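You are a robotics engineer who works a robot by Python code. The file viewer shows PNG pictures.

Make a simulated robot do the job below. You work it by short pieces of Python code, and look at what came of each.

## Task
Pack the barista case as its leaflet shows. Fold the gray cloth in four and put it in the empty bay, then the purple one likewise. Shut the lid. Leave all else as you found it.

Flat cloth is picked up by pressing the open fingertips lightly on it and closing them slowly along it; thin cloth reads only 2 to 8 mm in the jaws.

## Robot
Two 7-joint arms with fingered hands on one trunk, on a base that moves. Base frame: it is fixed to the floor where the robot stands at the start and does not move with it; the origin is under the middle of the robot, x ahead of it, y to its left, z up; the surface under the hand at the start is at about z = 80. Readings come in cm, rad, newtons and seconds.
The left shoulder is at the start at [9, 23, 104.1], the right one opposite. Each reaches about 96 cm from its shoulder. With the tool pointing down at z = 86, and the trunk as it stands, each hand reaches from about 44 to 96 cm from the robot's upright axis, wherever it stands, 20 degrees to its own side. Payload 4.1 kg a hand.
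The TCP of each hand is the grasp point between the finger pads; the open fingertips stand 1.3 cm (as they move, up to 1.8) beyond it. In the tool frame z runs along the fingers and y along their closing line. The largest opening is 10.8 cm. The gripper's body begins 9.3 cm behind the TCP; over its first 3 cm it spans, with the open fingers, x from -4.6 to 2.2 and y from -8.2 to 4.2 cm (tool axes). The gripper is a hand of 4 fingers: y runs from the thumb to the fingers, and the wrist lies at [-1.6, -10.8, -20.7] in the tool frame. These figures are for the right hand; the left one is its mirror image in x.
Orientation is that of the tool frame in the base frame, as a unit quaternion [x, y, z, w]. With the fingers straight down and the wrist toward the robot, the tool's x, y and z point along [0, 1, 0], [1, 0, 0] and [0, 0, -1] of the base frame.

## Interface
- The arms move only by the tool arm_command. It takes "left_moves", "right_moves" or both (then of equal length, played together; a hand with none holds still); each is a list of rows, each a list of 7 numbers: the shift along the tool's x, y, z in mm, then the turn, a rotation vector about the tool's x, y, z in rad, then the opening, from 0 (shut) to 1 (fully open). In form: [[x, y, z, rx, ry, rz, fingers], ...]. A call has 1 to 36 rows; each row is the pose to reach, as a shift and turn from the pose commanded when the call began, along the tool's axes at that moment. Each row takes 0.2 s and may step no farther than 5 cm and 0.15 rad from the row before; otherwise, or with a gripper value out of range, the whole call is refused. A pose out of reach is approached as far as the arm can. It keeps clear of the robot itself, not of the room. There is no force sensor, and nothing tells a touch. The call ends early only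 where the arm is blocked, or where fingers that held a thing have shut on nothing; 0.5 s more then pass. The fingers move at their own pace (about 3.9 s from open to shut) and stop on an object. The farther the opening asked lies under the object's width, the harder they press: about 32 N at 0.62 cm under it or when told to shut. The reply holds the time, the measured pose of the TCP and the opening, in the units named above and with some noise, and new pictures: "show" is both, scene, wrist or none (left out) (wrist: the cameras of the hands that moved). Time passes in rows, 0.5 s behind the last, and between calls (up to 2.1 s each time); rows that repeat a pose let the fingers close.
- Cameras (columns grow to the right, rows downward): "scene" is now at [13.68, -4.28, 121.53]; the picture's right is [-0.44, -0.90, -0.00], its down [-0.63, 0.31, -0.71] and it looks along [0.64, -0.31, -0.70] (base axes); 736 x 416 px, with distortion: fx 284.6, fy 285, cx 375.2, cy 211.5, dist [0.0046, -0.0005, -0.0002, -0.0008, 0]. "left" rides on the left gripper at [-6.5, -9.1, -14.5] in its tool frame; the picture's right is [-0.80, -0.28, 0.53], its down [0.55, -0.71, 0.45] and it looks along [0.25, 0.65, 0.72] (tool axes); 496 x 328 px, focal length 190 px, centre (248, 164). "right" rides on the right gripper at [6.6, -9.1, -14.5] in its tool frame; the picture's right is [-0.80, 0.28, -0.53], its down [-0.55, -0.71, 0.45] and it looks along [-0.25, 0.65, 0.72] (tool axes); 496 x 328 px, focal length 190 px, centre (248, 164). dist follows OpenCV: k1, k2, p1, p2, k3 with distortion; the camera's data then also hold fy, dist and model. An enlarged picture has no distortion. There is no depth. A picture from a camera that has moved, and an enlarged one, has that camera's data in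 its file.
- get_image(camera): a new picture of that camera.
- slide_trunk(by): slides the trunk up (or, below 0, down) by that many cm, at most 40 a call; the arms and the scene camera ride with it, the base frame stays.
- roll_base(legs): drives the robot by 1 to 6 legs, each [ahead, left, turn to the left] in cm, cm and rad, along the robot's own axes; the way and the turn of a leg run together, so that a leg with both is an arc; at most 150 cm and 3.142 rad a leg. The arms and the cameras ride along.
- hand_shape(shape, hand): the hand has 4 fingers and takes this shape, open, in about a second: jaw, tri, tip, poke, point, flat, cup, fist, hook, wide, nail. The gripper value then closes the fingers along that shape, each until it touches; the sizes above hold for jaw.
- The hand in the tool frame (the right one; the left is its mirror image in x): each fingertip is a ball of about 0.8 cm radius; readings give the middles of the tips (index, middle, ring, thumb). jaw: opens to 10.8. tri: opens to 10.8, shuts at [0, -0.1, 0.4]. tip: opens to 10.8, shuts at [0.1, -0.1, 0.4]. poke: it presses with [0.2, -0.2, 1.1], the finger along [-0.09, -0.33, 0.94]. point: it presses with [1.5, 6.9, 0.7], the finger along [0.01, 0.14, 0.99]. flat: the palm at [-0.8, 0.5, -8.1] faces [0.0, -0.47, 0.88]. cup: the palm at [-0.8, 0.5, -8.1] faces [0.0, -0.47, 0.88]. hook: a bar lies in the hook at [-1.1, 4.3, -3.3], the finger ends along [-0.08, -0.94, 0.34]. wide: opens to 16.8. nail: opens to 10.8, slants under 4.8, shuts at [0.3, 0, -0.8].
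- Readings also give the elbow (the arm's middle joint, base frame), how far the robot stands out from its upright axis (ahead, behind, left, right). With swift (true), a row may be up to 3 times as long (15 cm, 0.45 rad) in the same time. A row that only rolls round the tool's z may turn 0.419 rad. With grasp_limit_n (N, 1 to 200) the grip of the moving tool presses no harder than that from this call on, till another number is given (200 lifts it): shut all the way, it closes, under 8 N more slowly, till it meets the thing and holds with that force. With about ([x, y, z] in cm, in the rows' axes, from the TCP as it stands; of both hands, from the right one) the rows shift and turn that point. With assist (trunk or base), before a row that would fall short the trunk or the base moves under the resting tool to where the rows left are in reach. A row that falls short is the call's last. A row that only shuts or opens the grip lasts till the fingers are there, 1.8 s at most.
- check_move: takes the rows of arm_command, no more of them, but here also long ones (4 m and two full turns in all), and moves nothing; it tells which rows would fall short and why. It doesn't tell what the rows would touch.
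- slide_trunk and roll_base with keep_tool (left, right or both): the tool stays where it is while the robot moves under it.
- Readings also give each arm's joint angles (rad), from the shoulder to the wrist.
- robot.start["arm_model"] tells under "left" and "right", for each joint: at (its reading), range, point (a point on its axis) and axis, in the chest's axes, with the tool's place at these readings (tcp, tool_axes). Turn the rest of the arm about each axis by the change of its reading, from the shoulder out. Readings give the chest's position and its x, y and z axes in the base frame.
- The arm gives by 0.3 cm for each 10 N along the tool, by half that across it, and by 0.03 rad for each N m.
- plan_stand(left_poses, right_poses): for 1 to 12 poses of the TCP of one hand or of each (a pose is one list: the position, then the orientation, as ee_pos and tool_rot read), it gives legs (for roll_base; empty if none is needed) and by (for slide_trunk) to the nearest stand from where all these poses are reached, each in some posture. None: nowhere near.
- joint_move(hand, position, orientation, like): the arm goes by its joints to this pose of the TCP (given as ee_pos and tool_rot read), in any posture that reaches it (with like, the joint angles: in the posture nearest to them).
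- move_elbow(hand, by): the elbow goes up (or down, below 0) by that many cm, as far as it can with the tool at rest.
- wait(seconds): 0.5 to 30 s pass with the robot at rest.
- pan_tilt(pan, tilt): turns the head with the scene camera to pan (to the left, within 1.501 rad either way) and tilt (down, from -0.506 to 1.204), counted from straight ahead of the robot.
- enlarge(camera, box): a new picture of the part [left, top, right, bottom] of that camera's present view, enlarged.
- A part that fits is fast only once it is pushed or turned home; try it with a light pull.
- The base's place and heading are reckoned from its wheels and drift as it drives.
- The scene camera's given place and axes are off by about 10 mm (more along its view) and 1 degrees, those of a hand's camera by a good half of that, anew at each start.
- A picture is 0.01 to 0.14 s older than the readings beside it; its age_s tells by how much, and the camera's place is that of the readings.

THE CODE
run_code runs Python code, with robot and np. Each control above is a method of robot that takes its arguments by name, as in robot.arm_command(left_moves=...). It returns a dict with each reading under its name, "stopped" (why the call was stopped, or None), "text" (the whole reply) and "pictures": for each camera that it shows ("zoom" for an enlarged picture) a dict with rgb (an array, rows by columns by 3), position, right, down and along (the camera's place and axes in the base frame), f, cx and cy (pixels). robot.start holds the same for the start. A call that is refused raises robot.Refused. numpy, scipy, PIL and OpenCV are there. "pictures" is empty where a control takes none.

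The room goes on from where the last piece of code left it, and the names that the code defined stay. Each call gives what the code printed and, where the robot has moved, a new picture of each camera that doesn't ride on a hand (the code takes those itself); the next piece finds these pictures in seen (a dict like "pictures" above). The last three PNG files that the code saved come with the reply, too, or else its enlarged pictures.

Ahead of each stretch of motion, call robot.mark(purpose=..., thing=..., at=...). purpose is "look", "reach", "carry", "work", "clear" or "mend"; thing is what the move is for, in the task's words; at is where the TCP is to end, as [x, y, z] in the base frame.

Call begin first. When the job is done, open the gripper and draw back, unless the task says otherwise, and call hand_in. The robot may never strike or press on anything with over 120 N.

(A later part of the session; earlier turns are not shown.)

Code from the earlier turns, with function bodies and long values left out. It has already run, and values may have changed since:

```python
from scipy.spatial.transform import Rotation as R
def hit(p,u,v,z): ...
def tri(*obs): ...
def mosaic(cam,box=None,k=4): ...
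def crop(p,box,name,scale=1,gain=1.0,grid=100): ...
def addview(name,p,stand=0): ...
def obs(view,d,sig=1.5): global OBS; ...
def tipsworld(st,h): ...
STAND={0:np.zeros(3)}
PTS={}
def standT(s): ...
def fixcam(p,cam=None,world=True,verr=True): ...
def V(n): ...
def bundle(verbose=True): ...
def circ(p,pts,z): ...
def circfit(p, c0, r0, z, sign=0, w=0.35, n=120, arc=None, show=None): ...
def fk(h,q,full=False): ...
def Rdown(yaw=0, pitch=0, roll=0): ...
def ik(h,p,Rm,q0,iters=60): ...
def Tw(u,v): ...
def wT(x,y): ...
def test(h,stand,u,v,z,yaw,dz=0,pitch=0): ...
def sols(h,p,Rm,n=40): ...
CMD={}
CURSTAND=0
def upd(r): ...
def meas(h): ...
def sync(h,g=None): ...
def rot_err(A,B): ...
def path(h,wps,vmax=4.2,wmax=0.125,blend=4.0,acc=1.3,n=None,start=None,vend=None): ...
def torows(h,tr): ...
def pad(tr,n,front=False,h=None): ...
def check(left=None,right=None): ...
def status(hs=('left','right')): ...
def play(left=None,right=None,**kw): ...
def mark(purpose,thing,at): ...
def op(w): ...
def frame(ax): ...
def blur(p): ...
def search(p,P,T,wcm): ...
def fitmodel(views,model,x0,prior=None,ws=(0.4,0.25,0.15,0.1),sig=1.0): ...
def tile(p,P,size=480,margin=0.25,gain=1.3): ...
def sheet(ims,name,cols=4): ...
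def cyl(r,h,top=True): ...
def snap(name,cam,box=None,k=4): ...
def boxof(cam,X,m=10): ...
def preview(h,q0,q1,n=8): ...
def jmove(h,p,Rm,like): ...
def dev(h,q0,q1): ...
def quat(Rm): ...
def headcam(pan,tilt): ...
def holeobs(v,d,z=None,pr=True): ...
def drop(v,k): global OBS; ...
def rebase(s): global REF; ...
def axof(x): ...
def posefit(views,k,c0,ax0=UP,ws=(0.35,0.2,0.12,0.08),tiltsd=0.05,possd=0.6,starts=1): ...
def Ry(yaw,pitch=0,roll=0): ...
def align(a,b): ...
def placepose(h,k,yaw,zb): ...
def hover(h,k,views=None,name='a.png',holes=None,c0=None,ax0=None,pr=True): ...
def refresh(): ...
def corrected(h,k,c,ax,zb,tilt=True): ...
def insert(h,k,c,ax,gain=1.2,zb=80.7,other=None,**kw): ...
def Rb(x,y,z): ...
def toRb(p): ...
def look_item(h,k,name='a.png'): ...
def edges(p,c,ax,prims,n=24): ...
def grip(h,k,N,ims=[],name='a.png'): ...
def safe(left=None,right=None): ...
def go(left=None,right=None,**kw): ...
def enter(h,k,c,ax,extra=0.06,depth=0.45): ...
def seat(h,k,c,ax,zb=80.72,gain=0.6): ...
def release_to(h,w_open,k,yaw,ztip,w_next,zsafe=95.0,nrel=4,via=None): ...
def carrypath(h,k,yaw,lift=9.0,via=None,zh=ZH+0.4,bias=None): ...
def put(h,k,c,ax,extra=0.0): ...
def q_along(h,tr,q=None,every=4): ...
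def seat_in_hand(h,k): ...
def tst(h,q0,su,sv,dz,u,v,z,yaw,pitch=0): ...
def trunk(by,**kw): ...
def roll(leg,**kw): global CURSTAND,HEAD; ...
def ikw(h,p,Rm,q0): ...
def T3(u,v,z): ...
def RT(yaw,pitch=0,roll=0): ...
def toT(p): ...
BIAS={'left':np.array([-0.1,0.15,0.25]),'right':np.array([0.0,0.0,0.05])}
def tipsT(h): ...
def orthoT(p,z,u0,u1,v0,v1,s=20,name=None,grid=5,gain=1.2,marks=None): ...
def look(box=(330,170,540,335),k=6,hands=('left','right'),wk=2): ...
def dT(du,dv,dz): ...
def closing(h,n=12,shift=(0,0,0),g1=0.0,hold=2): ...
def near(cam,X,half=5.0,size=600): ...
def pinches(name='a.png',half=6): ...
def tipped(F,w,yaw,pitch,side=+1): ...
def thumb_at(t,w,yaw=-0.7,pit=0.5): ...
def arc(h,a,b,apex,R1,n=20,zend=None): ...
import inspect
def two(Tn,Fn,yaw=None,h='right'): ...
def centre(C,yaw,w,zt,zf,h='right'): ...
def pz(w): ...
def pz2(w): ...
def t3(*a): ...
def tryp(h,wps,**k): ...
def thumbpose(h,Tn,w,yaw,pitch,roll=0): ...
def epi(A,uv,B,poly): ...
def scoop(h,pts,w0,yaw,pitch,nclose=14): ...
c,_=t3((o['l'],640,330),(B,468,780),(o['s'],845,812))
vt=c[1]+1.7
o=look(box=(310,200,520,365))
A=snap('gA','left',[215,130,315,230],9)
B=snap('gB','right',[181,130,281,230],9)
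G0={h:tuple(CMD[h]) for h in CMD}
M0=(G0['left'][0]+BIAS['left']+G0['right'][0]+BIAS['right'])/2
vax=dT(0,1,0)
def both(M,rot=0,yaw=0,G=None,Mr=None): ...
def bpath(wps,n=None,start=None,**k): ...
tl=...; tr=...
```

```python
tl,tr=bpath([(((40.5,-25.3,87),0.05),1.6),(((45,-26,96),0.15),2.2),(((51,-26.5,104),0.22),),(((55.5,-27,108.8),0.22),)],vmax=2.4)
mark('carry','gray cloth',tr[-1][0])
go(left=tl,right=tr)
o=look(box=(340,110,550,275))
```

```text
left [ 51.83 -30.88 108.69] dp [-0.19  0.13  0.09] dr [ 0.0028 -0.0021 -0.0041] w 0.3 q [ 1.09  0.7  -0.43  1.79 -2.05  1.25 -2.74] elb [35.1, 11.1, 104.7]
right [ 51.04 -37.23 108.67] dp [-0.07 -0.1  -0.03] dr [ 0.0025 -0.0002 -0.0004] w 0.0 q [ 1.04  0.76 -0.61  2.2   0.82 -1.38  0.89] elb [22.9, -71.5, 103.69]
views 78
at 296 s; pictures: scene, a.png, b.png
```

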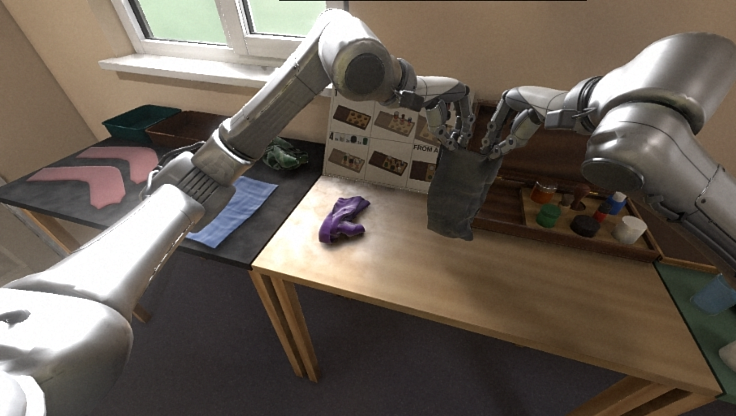

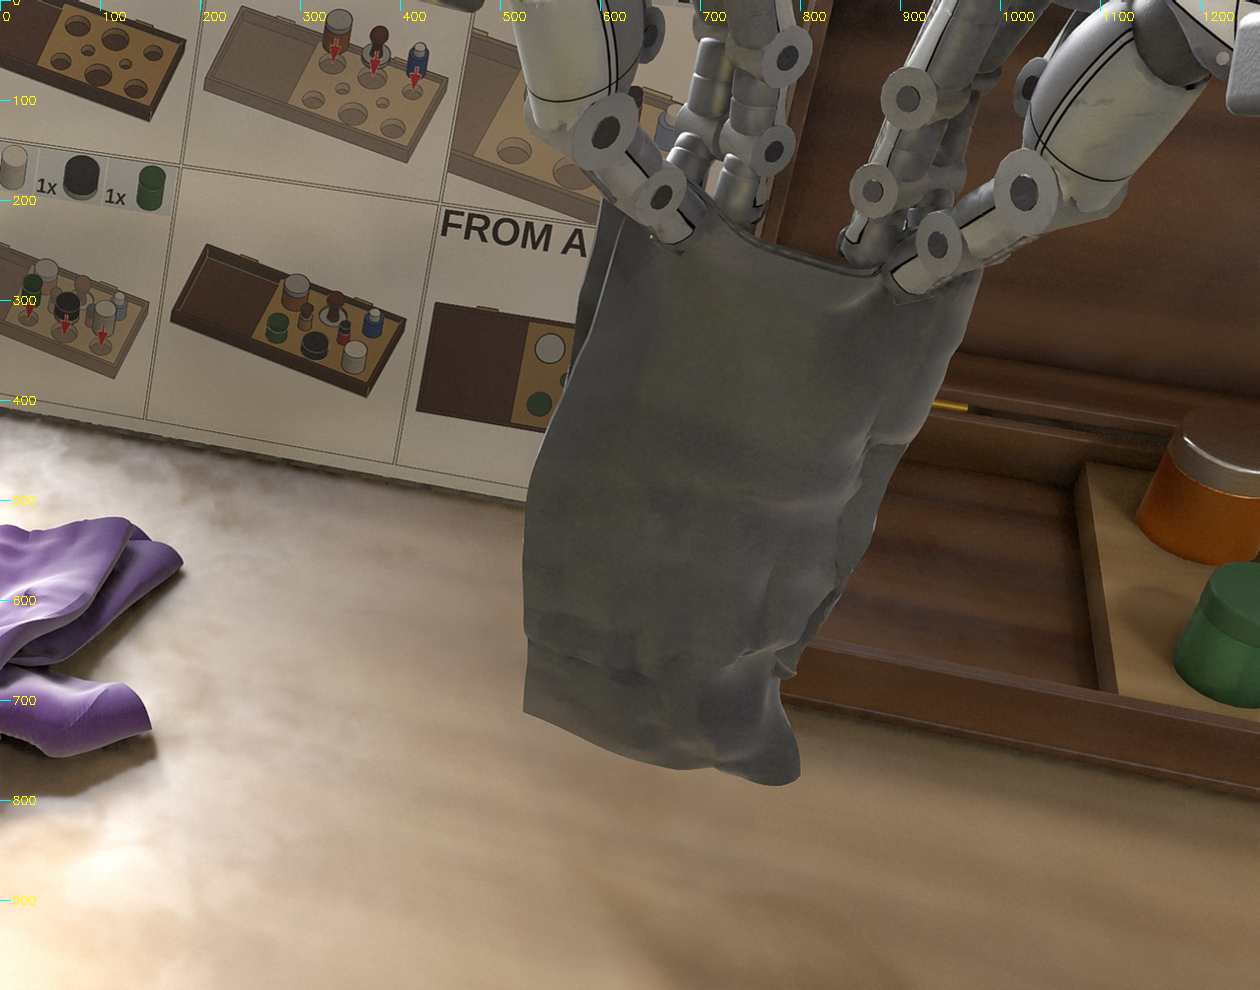

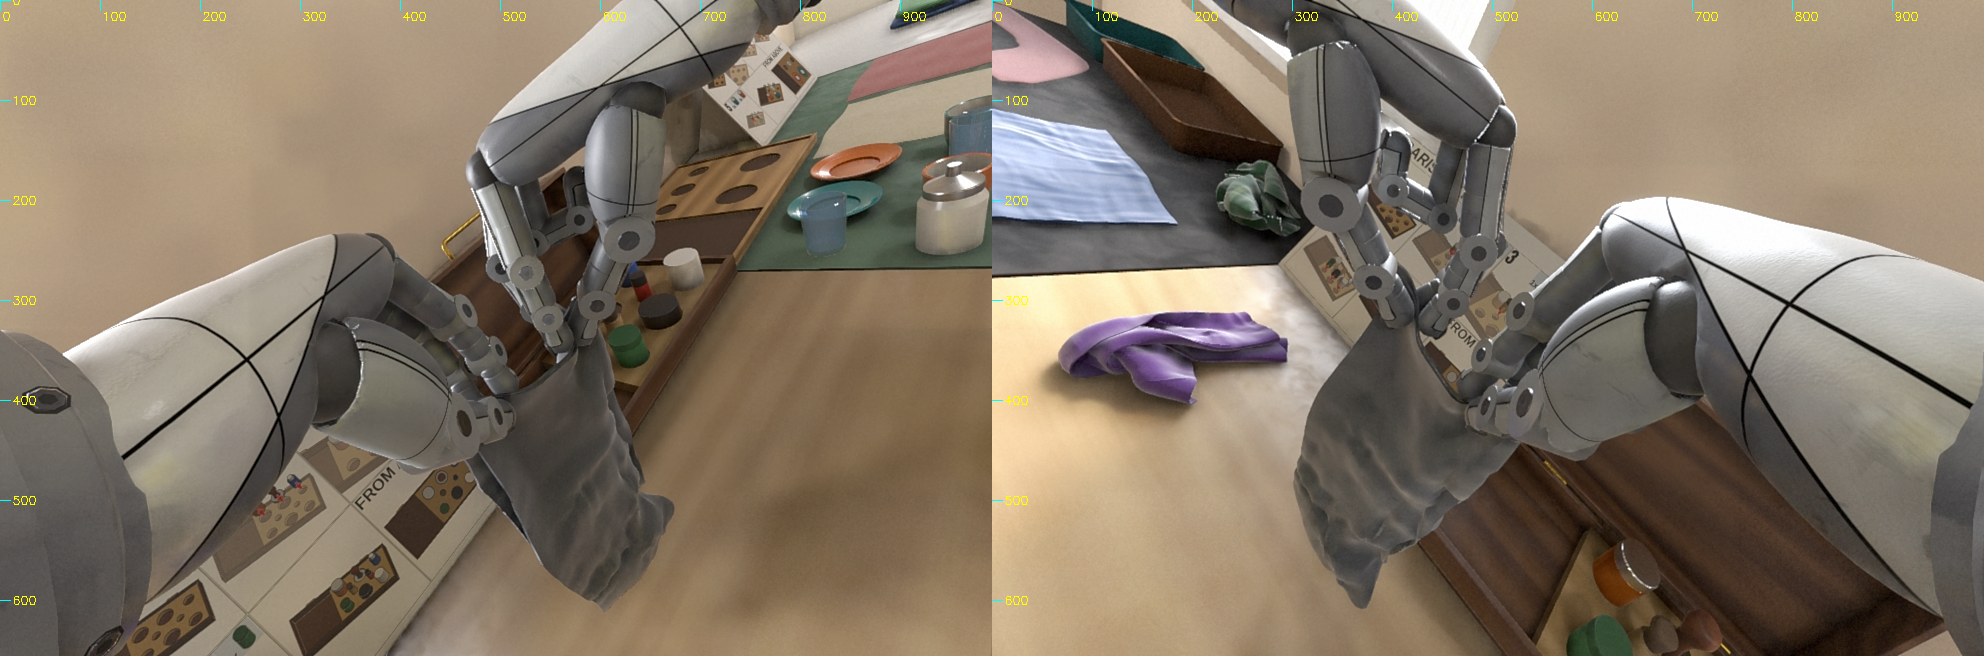

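```python
A=snap('gA','left',[245,210,355,320],8); B=snap('gB','right',[135,210,245,320],8); S=snap('gS','scene',[415,190,485,260],12)
sheet([crop(A,[0,0,840,840],None,gain=1.5),crop(B,[0,0,840,840],None,gain=1.5),crop(S,[0,0,840,840],None,gain=1.5)],'c.png',2)
print(t3((o['s'],523,711),(o['l'],604,610)),t3((o['s'],523,711),(o['r'],303,480)),t3((o['s'],523,711),(o['r'],318,540)))
print(t3((o['s'],800,778),(o['l'],673,508)),t3((o['s'],800,778),(o['r'],370,607)))
```

```text
(array([ 57.22, -21.82,  85.09]), [0.09, 0.09]) (array([ 57.01, -21.34,  85.75]), [0.55, 0.55]) (array([ 57.37, -23.5 ,  83.82]), [1.96, 1.96])
(array([ 56.24, -32.22,  85.34]), [0.22, 0.22]) (array([ 56.06, -32.29,  85.7 ]), [0.07, 0.07])
at 296 s; pictures: c.png
```

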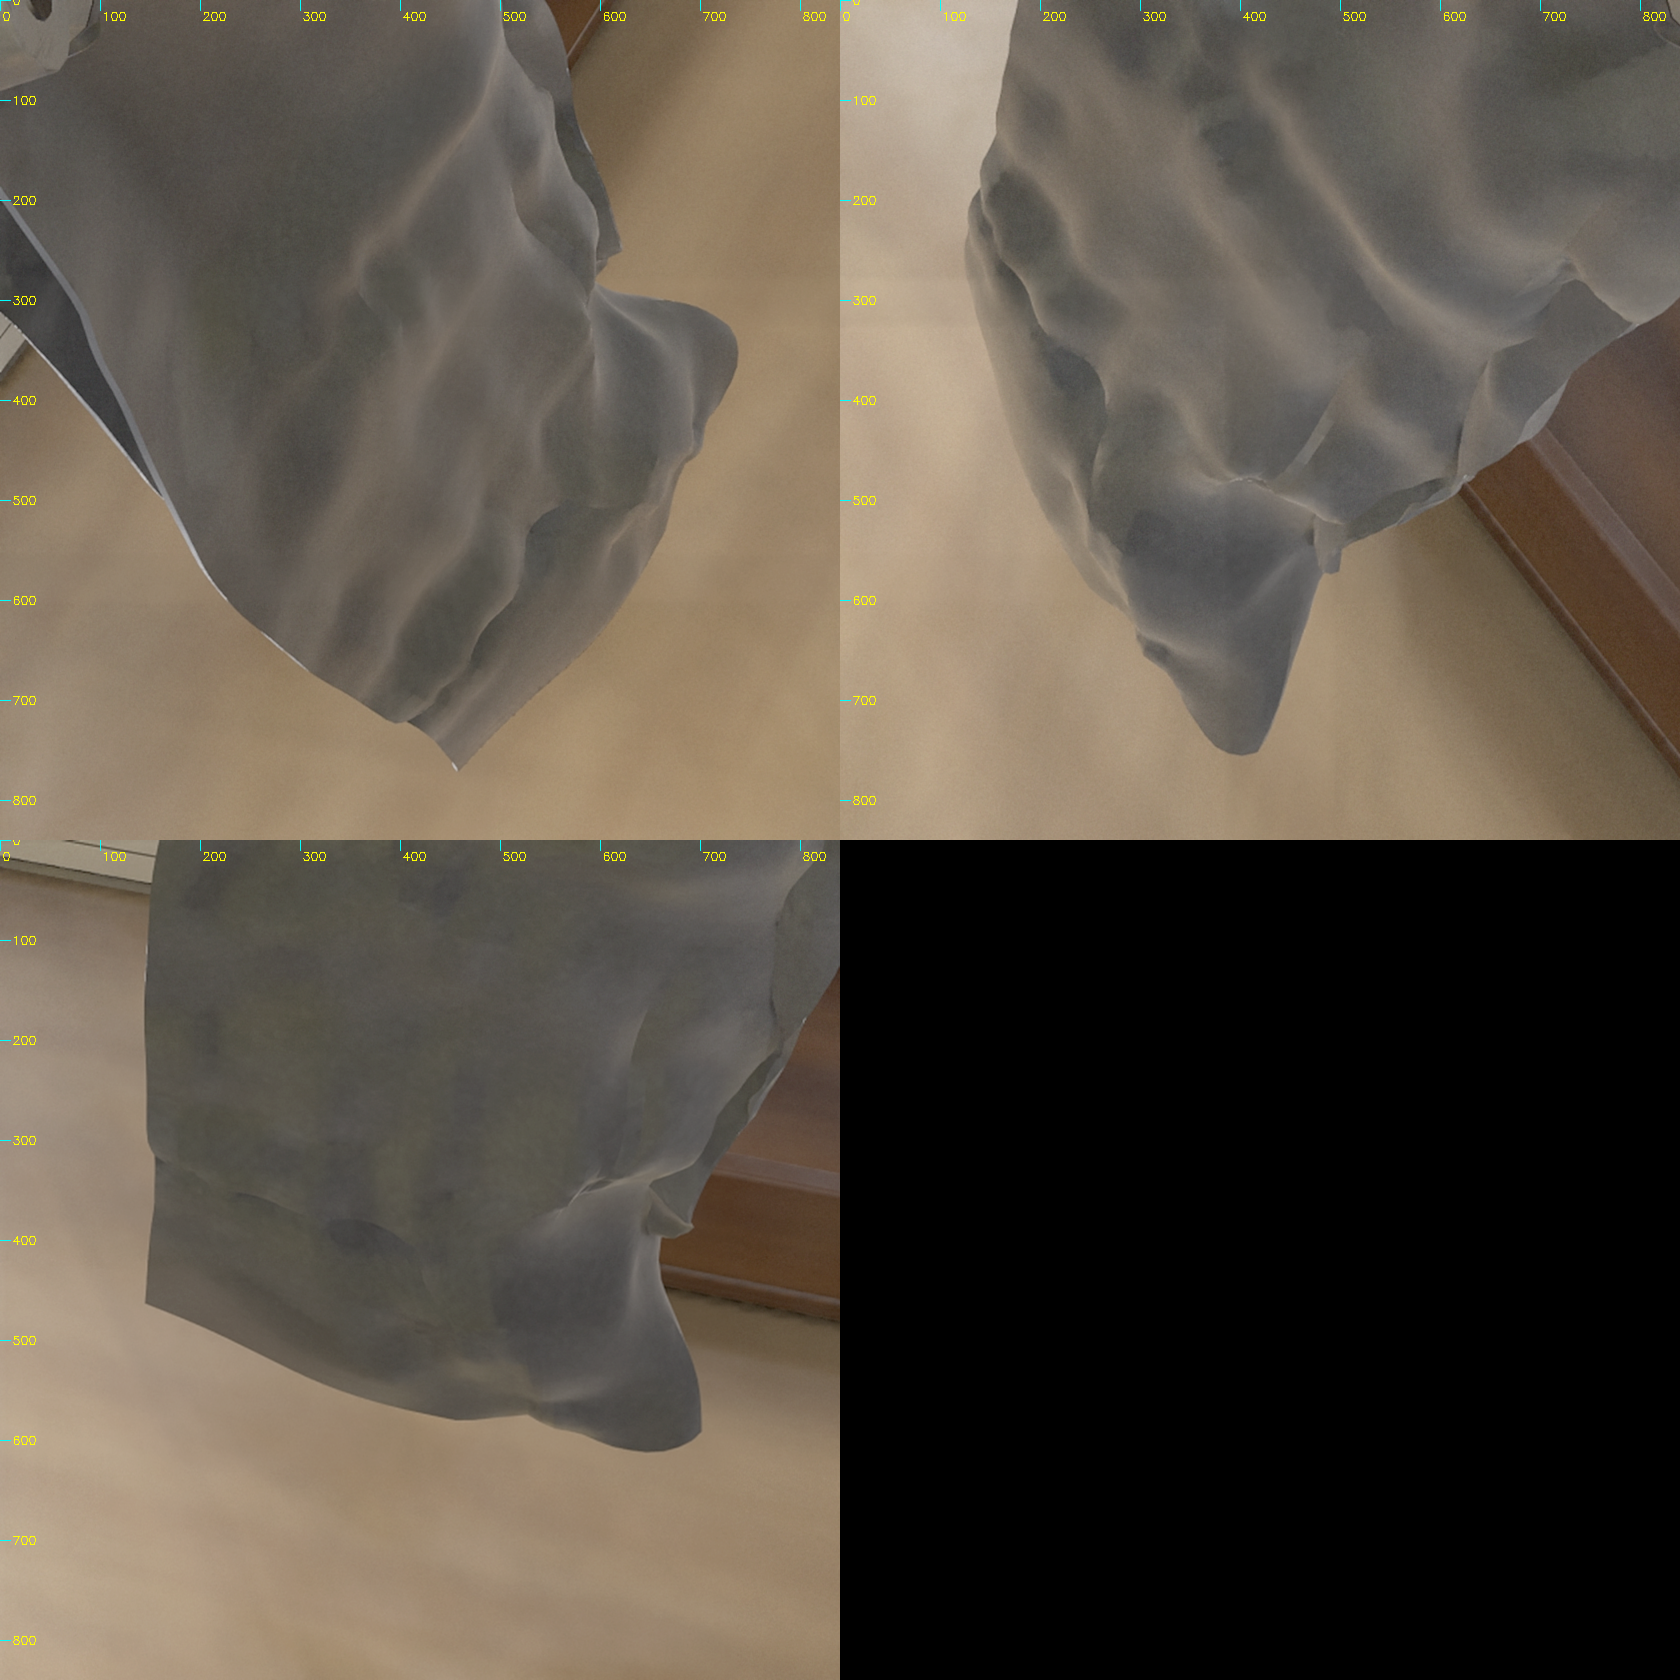

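```python
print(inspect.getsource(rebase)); print(PTS.keys() if hasattr(PTS,'keys') else PTS); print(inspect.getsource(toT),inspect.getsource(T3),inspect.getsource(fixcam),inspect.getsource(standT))
mark('carry','gray cloth',T3(68,-37,108.8))
r=roll([12.5,-10,0])
o=look(box=(310,110,520,275))
```

```text
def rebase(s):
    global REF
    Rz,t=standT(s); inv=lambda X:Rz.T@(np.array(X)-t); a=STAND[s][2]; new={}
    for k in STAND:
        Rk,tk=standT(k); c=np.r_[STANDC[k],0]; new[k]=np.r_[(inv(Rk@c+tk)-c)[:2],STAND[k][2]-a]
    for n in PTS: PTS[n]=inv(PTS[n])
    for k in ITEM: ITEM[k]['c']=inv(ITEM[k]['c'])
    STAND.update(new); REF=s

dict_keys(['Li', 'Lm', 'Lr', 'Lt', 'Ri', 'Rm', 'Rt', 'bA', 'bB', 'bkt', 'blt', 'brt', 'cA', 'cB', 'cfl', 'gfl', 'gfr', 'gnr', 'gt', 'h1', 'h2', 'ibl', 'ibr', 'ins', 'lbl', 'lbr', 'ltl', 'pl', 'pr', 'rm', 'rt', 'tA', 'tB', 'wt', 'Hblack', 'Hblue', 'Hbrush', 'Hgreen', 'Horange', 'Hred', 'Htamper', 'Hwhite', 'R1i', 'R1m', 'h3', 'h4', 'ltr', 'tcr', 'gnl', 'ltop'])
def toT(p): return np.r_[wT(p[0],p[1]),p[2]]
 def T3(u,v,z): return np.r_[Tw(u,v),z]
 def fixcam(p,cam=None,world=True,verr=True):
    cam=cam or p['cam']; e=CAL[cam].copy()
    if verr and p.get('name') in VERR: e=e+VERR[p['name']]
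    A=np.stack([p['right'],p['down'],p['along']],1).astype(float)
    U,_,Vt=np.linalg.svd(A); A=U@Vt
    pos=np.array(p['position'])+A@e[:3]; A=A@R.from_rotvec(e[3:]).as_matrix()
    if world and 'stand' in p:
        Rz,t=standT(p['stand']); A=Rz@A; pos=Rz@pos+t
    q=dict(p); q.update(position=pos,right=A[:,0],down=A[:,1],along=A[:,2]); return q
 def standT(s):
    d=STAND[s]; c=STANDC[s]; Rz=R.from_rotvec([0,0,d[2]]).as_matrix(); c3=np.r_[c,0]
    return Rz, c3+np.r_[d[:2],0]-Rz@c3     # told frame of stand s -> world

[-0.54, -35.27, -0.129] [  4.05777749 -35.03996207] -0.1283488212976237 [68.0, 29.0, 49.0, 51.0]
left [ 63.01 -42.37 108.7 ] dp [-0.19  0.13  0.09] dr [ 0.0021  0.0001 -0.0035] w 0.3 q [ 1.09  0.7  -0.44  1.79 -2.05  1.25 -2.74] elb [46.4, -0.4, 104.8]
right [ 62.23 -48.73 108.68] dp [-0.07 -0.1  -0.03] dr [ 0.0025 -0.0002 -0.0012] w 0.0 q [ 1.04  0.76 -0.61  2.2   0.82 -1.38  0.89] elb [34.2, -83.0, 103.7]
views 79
at 300 s; pictures: scene, a.png, b.png
```

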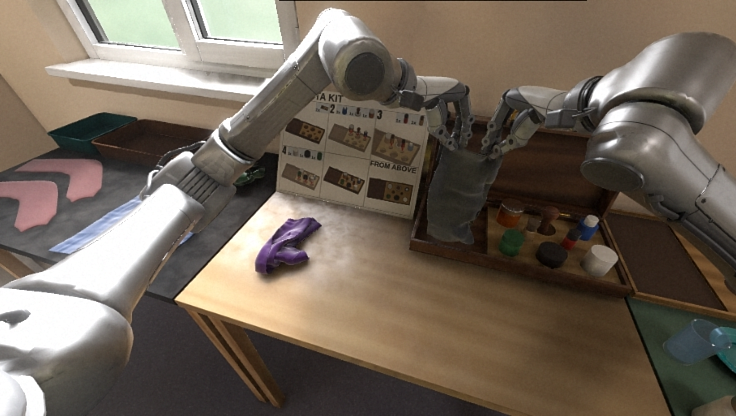

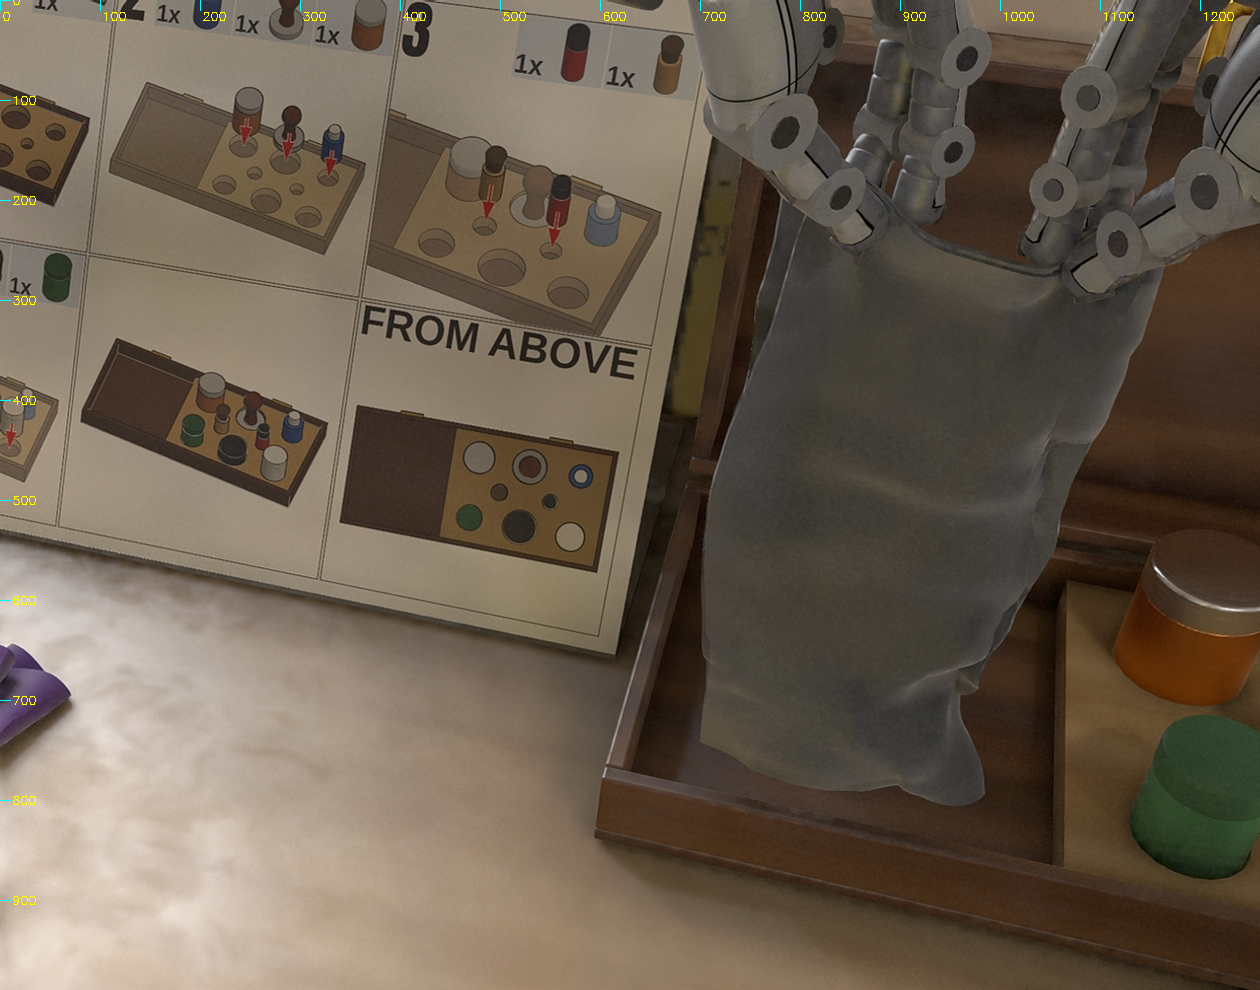

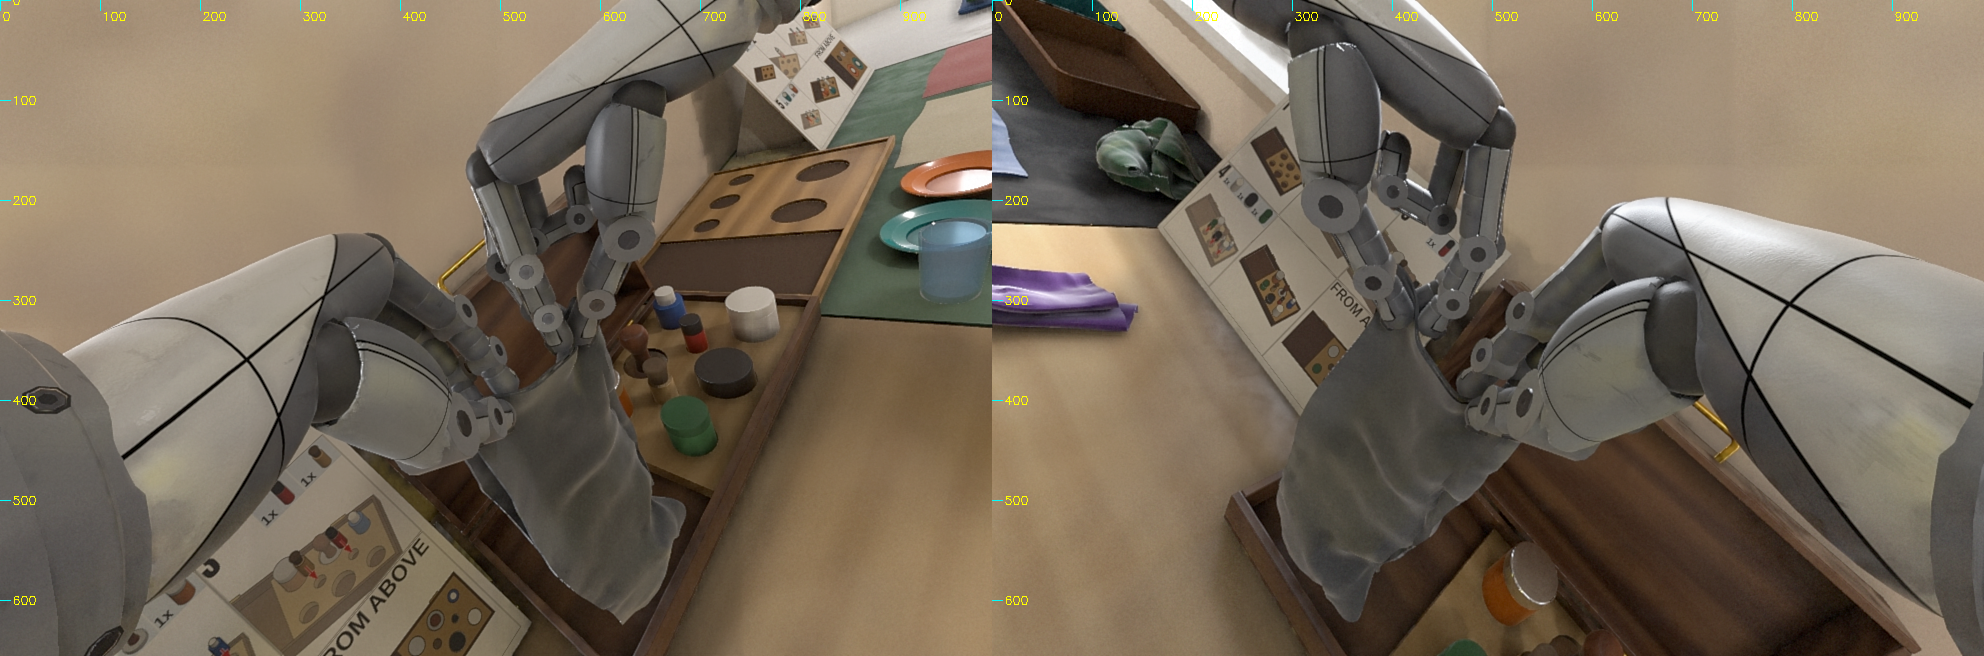

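```python
print(CURSTAND,STAND[CURSTAND],[ (k,toT(PTS[k]).round(2)) for k in ('cfl','lbr','ins','cA','cB')])
print('bottom corner',toT(hit(o['s'],596,835,80)).round(2),'rim',toT(hit(o['s'],606,767,83.8)).round(2),'leaflet',toT(hit(o['s'],614,655,80.1)).round(2))
print('prev view',toT(hit(V('S75'),863,139,80)).round(2),toT(hit(V('S75'),878,71,83.8)).round(2))
print(t3((o['s'],701,741),(o['l'],622,623)),t3((o['s'],982,800),(o['l'],685,510),(o['r'],360,620)))
print(toT((meas('left')[0]+meas('right')[0])/2))
```

```text
3 [0. 0. 0.] [('cfl', array([ 66.42, -28.2 ,  83.68])), ('lbr', array([ 77.02, -26.8 ,  80.57])), ('ins', array([ 85.82, -46.02,  82.59])), ('cA', array([84.  ,  0.81, 92.43])), ('cB', array([ 83.97, -12.62,  92.43]))]
bottom corner [ 66.69 -28.41  80.  ] rim [ 66.92 -28.43  83.8 ] leaflet [ 77.52 -27.04  80.1 ]
prev view [ 66.66 -28.18  80.  ] [ 66.96 -28.09  83.8 ]
(array([ 68.16, -31.88,  85.09]), [0.05, 0.05]) (array([ 67.84, -42.32,  85.36]), [0.14, 0.13, 0.07])
[ 68.01865751 -37.00714972 108.69      ]
at 300 s; pictures: none, as the robot has not moved
```

```python
tl,tr=bpath([(((69.2,-37.3,105.2),0.22),1.4),(((72.3,-37.4,102.6),0.22),1.2),(((81.2,-37.4,94.2),0.2),1.3)],vmax=1.4,blend=1.5)
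mark('work','gray cloth',tr[-1][0])
go(left=tl,right=tr)
o=look(box=(370,140,530,280),k=7)
```

```text
left [ 75.72 -44.57  94.3 ] dp [-0.42  0.1   0.3 ] dr [ 0.0064 -0.0002 -0.0071] w 0.3 q [ 1.36  0.79 -1.31  1.31 -1.59  0.42 -2.99] elb [47.9, -1.1, 113.0]
right [ 75.25 -50.91  94.07] dp [ 0.02 -0.12 -0.03] dr [-0.0005  0.0007  0.0026] w 0.0 q [ 0.92  0.62 -0.73  1.73  0.68 -0.96  0.61] elb [33.8, -79.4, 97.2]
views 80
at 304 s; pictures: scene, a.png, b.png
```

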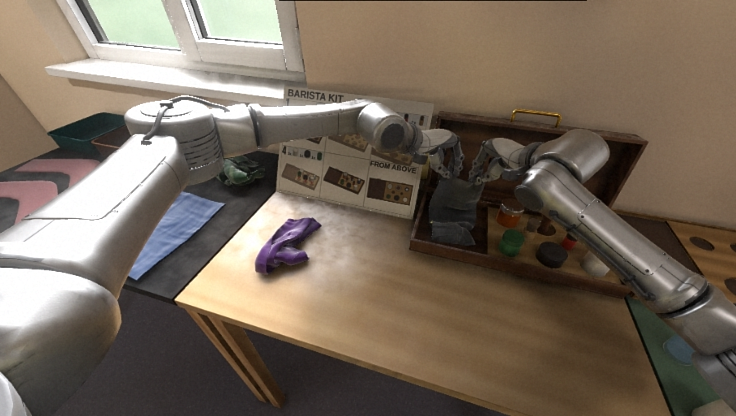

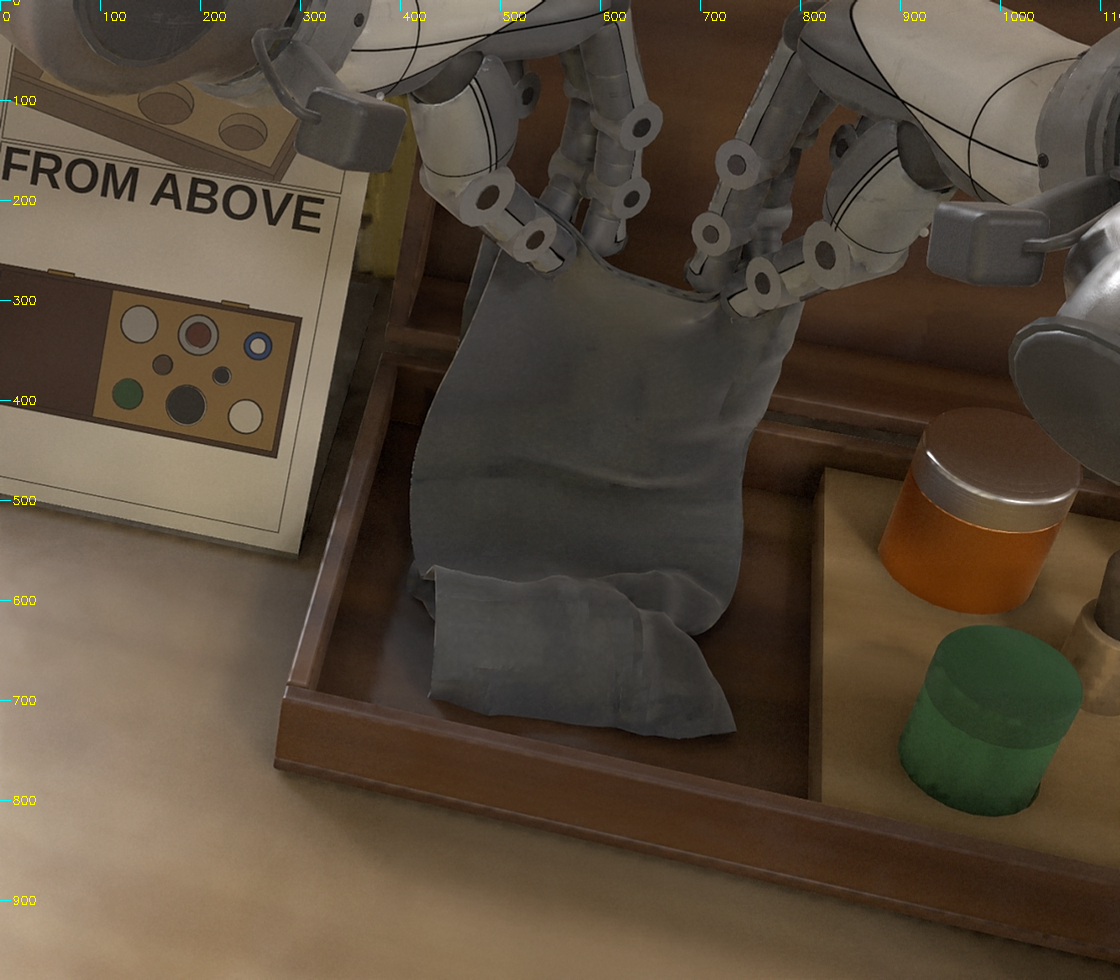

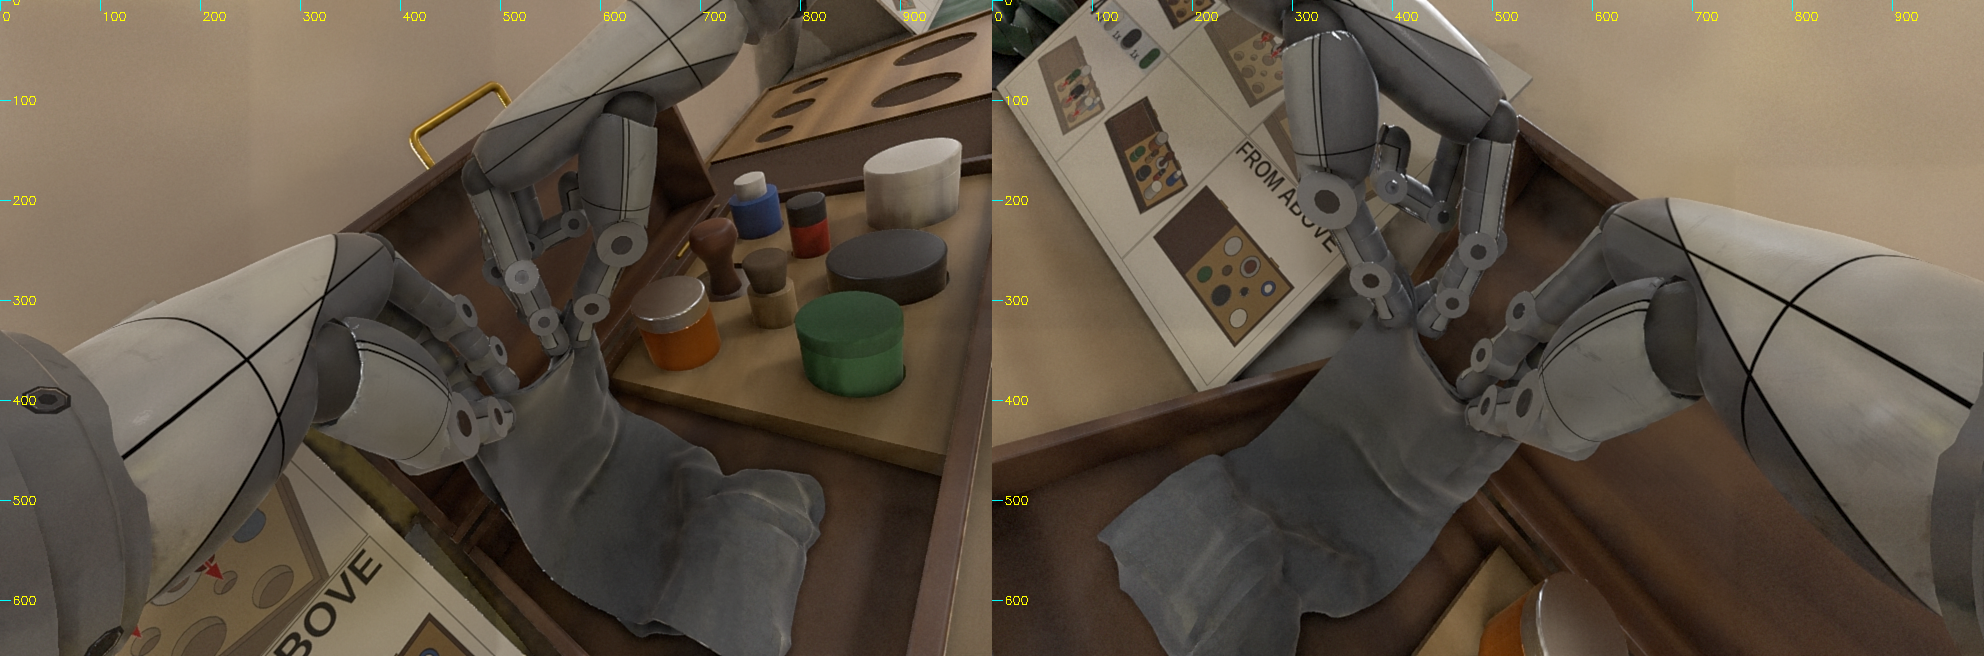

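```python
print('FL',t3((o['s'],429,695),(o['r'],105,537)))
print('FR',t3((o['s'],736,731),(o['l'],822,495)))
print('humpL',t3((o['s'],434,567),(o['r'],225,455)))
ims=[orthoT(o[k],81.3,64,88,-48,-26,s=36,grid=2) for k in 'slr']
sheet(ims,'c.png',2)
A=snap('gA','left',[290,200,430,328],7); B=snap('gB','right',[40,200,180,328],7)
sheet([crop(A,[0,0,980,896],None,gain=1.7),crop(B,[0,0,980,896],None,gain=1.7)],'a.png',2)
```

```text
FL (array([ 70.33, -33.02,  81.42]), [0.09, 0.09])
FR (array([ 71.12, -43.1 ,  81.55]), [0.51, 0.51])
humpL (array([ 75.04, -32.33,  83.16]), [0.02, 0.02])
at 304 s; pictures: c.png, a.png
```

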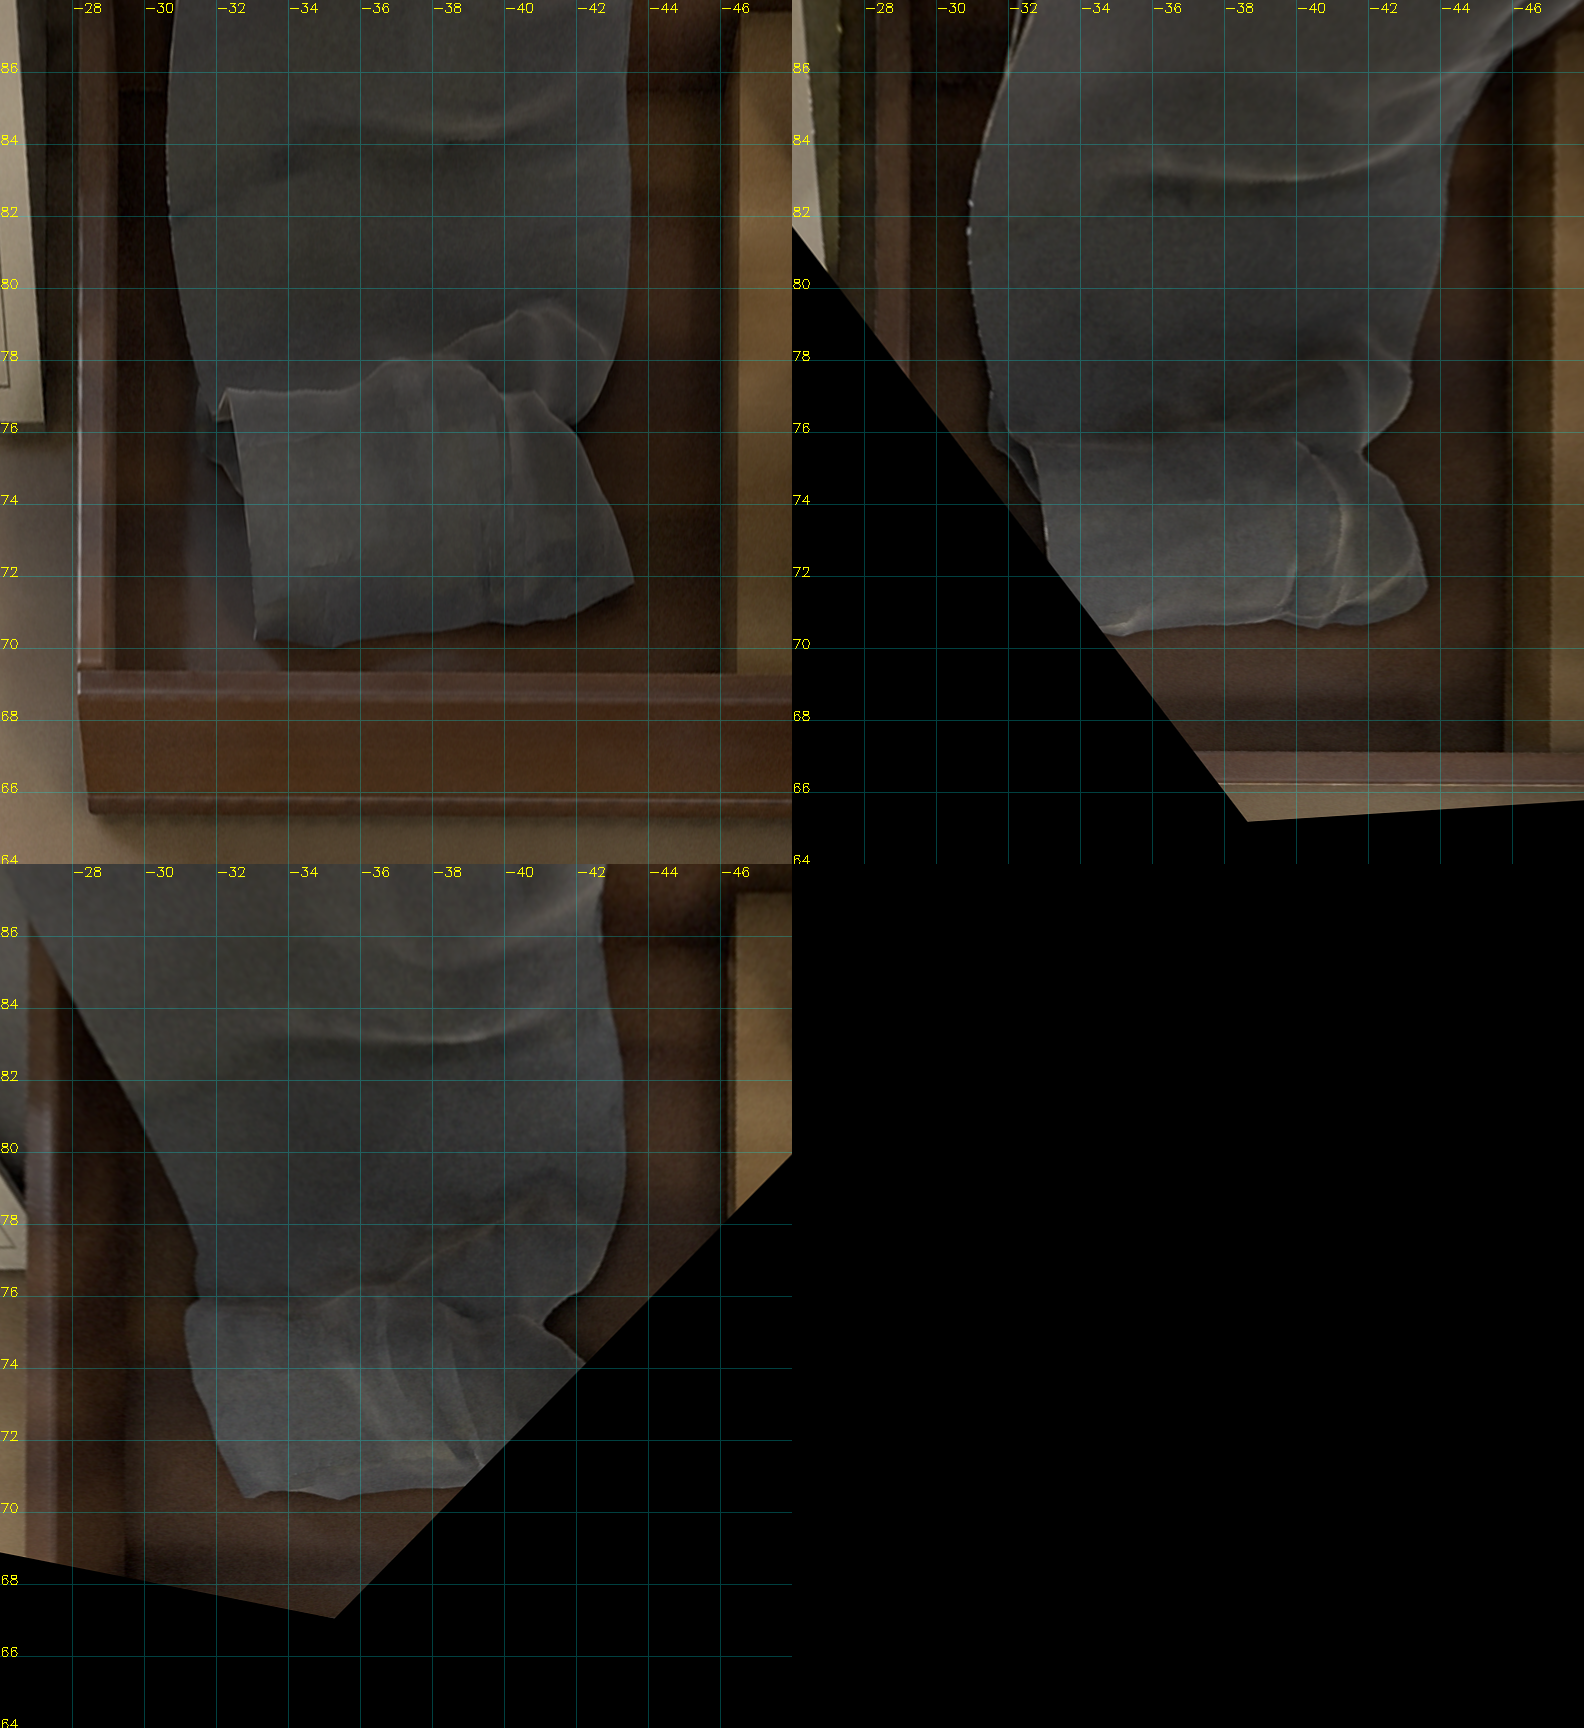

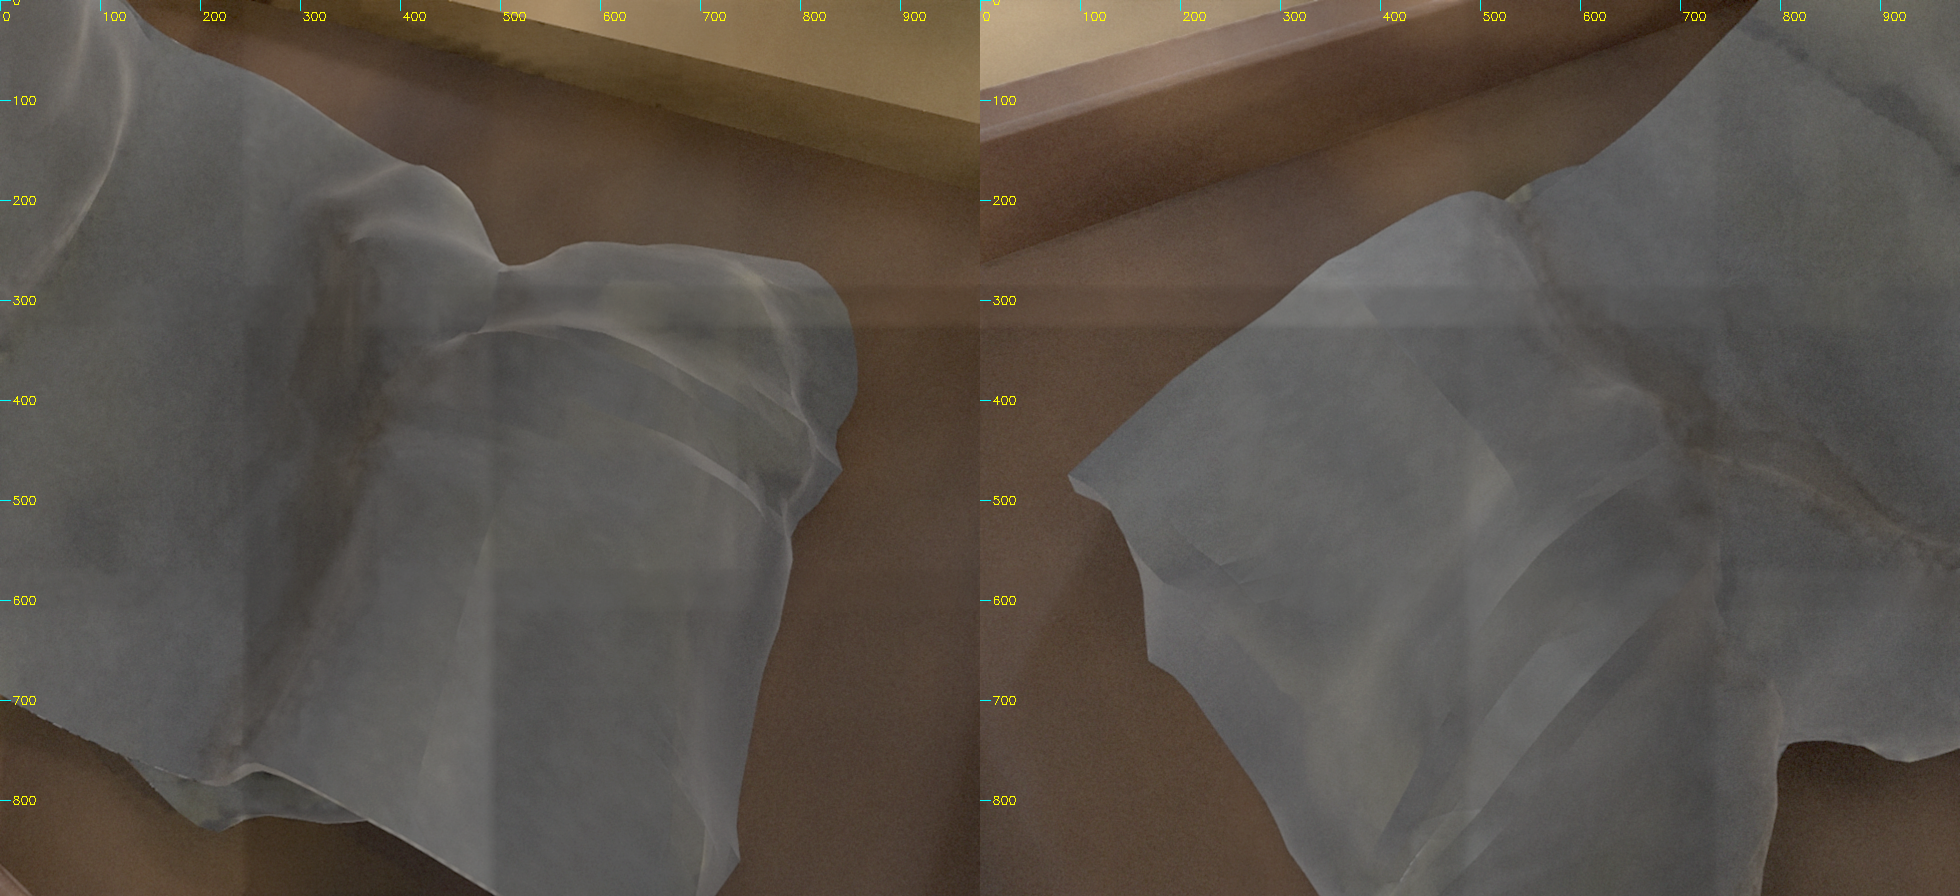

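```python
tl,tr=bpath([(((73,-37.4,103.5),0.22),2.5),(((67,-37.4,109.3),0.22),2.2),(((60.5,-37.4,108.5),0.22),2.0),(((60.5,-37.4,103.6),0.22),1.2),(((64.5,-37.4,100.6),0.22),1.2),(((69,-37.4,99.8),0.22),1.3)],vmax=2.5,blend=2.5)
print(len(tl))
mark('mend','gray cloth',tr[-1][0])
go(left=tl,right=tr)
o=look(box=(370,140,530,280),k=7)
```

```text
26
left [ 63.58 -42.98  99.87] dp [-0.47  0.1   0.27] dr [ 0.0013  0.0019 -0.0031] w 0.3 q [ 1.49  1.   -1.32  1.81 -1.99  0.57 -2.33] elb [45.3, 4.3, 120.0]
right [ 63.13 -49.26  99.66] dp [-0.01 -0.06 -0.04] dr [ 0.0041 -0.0016  0.0013] w 0.0 q [ 0.87  0.73 -0.69  2.18  0.65 -1.24  0.85] elb [31.0, -83.3, 97.7]
views 81
at 310 s; pictures: scene, a.png, b.png
```

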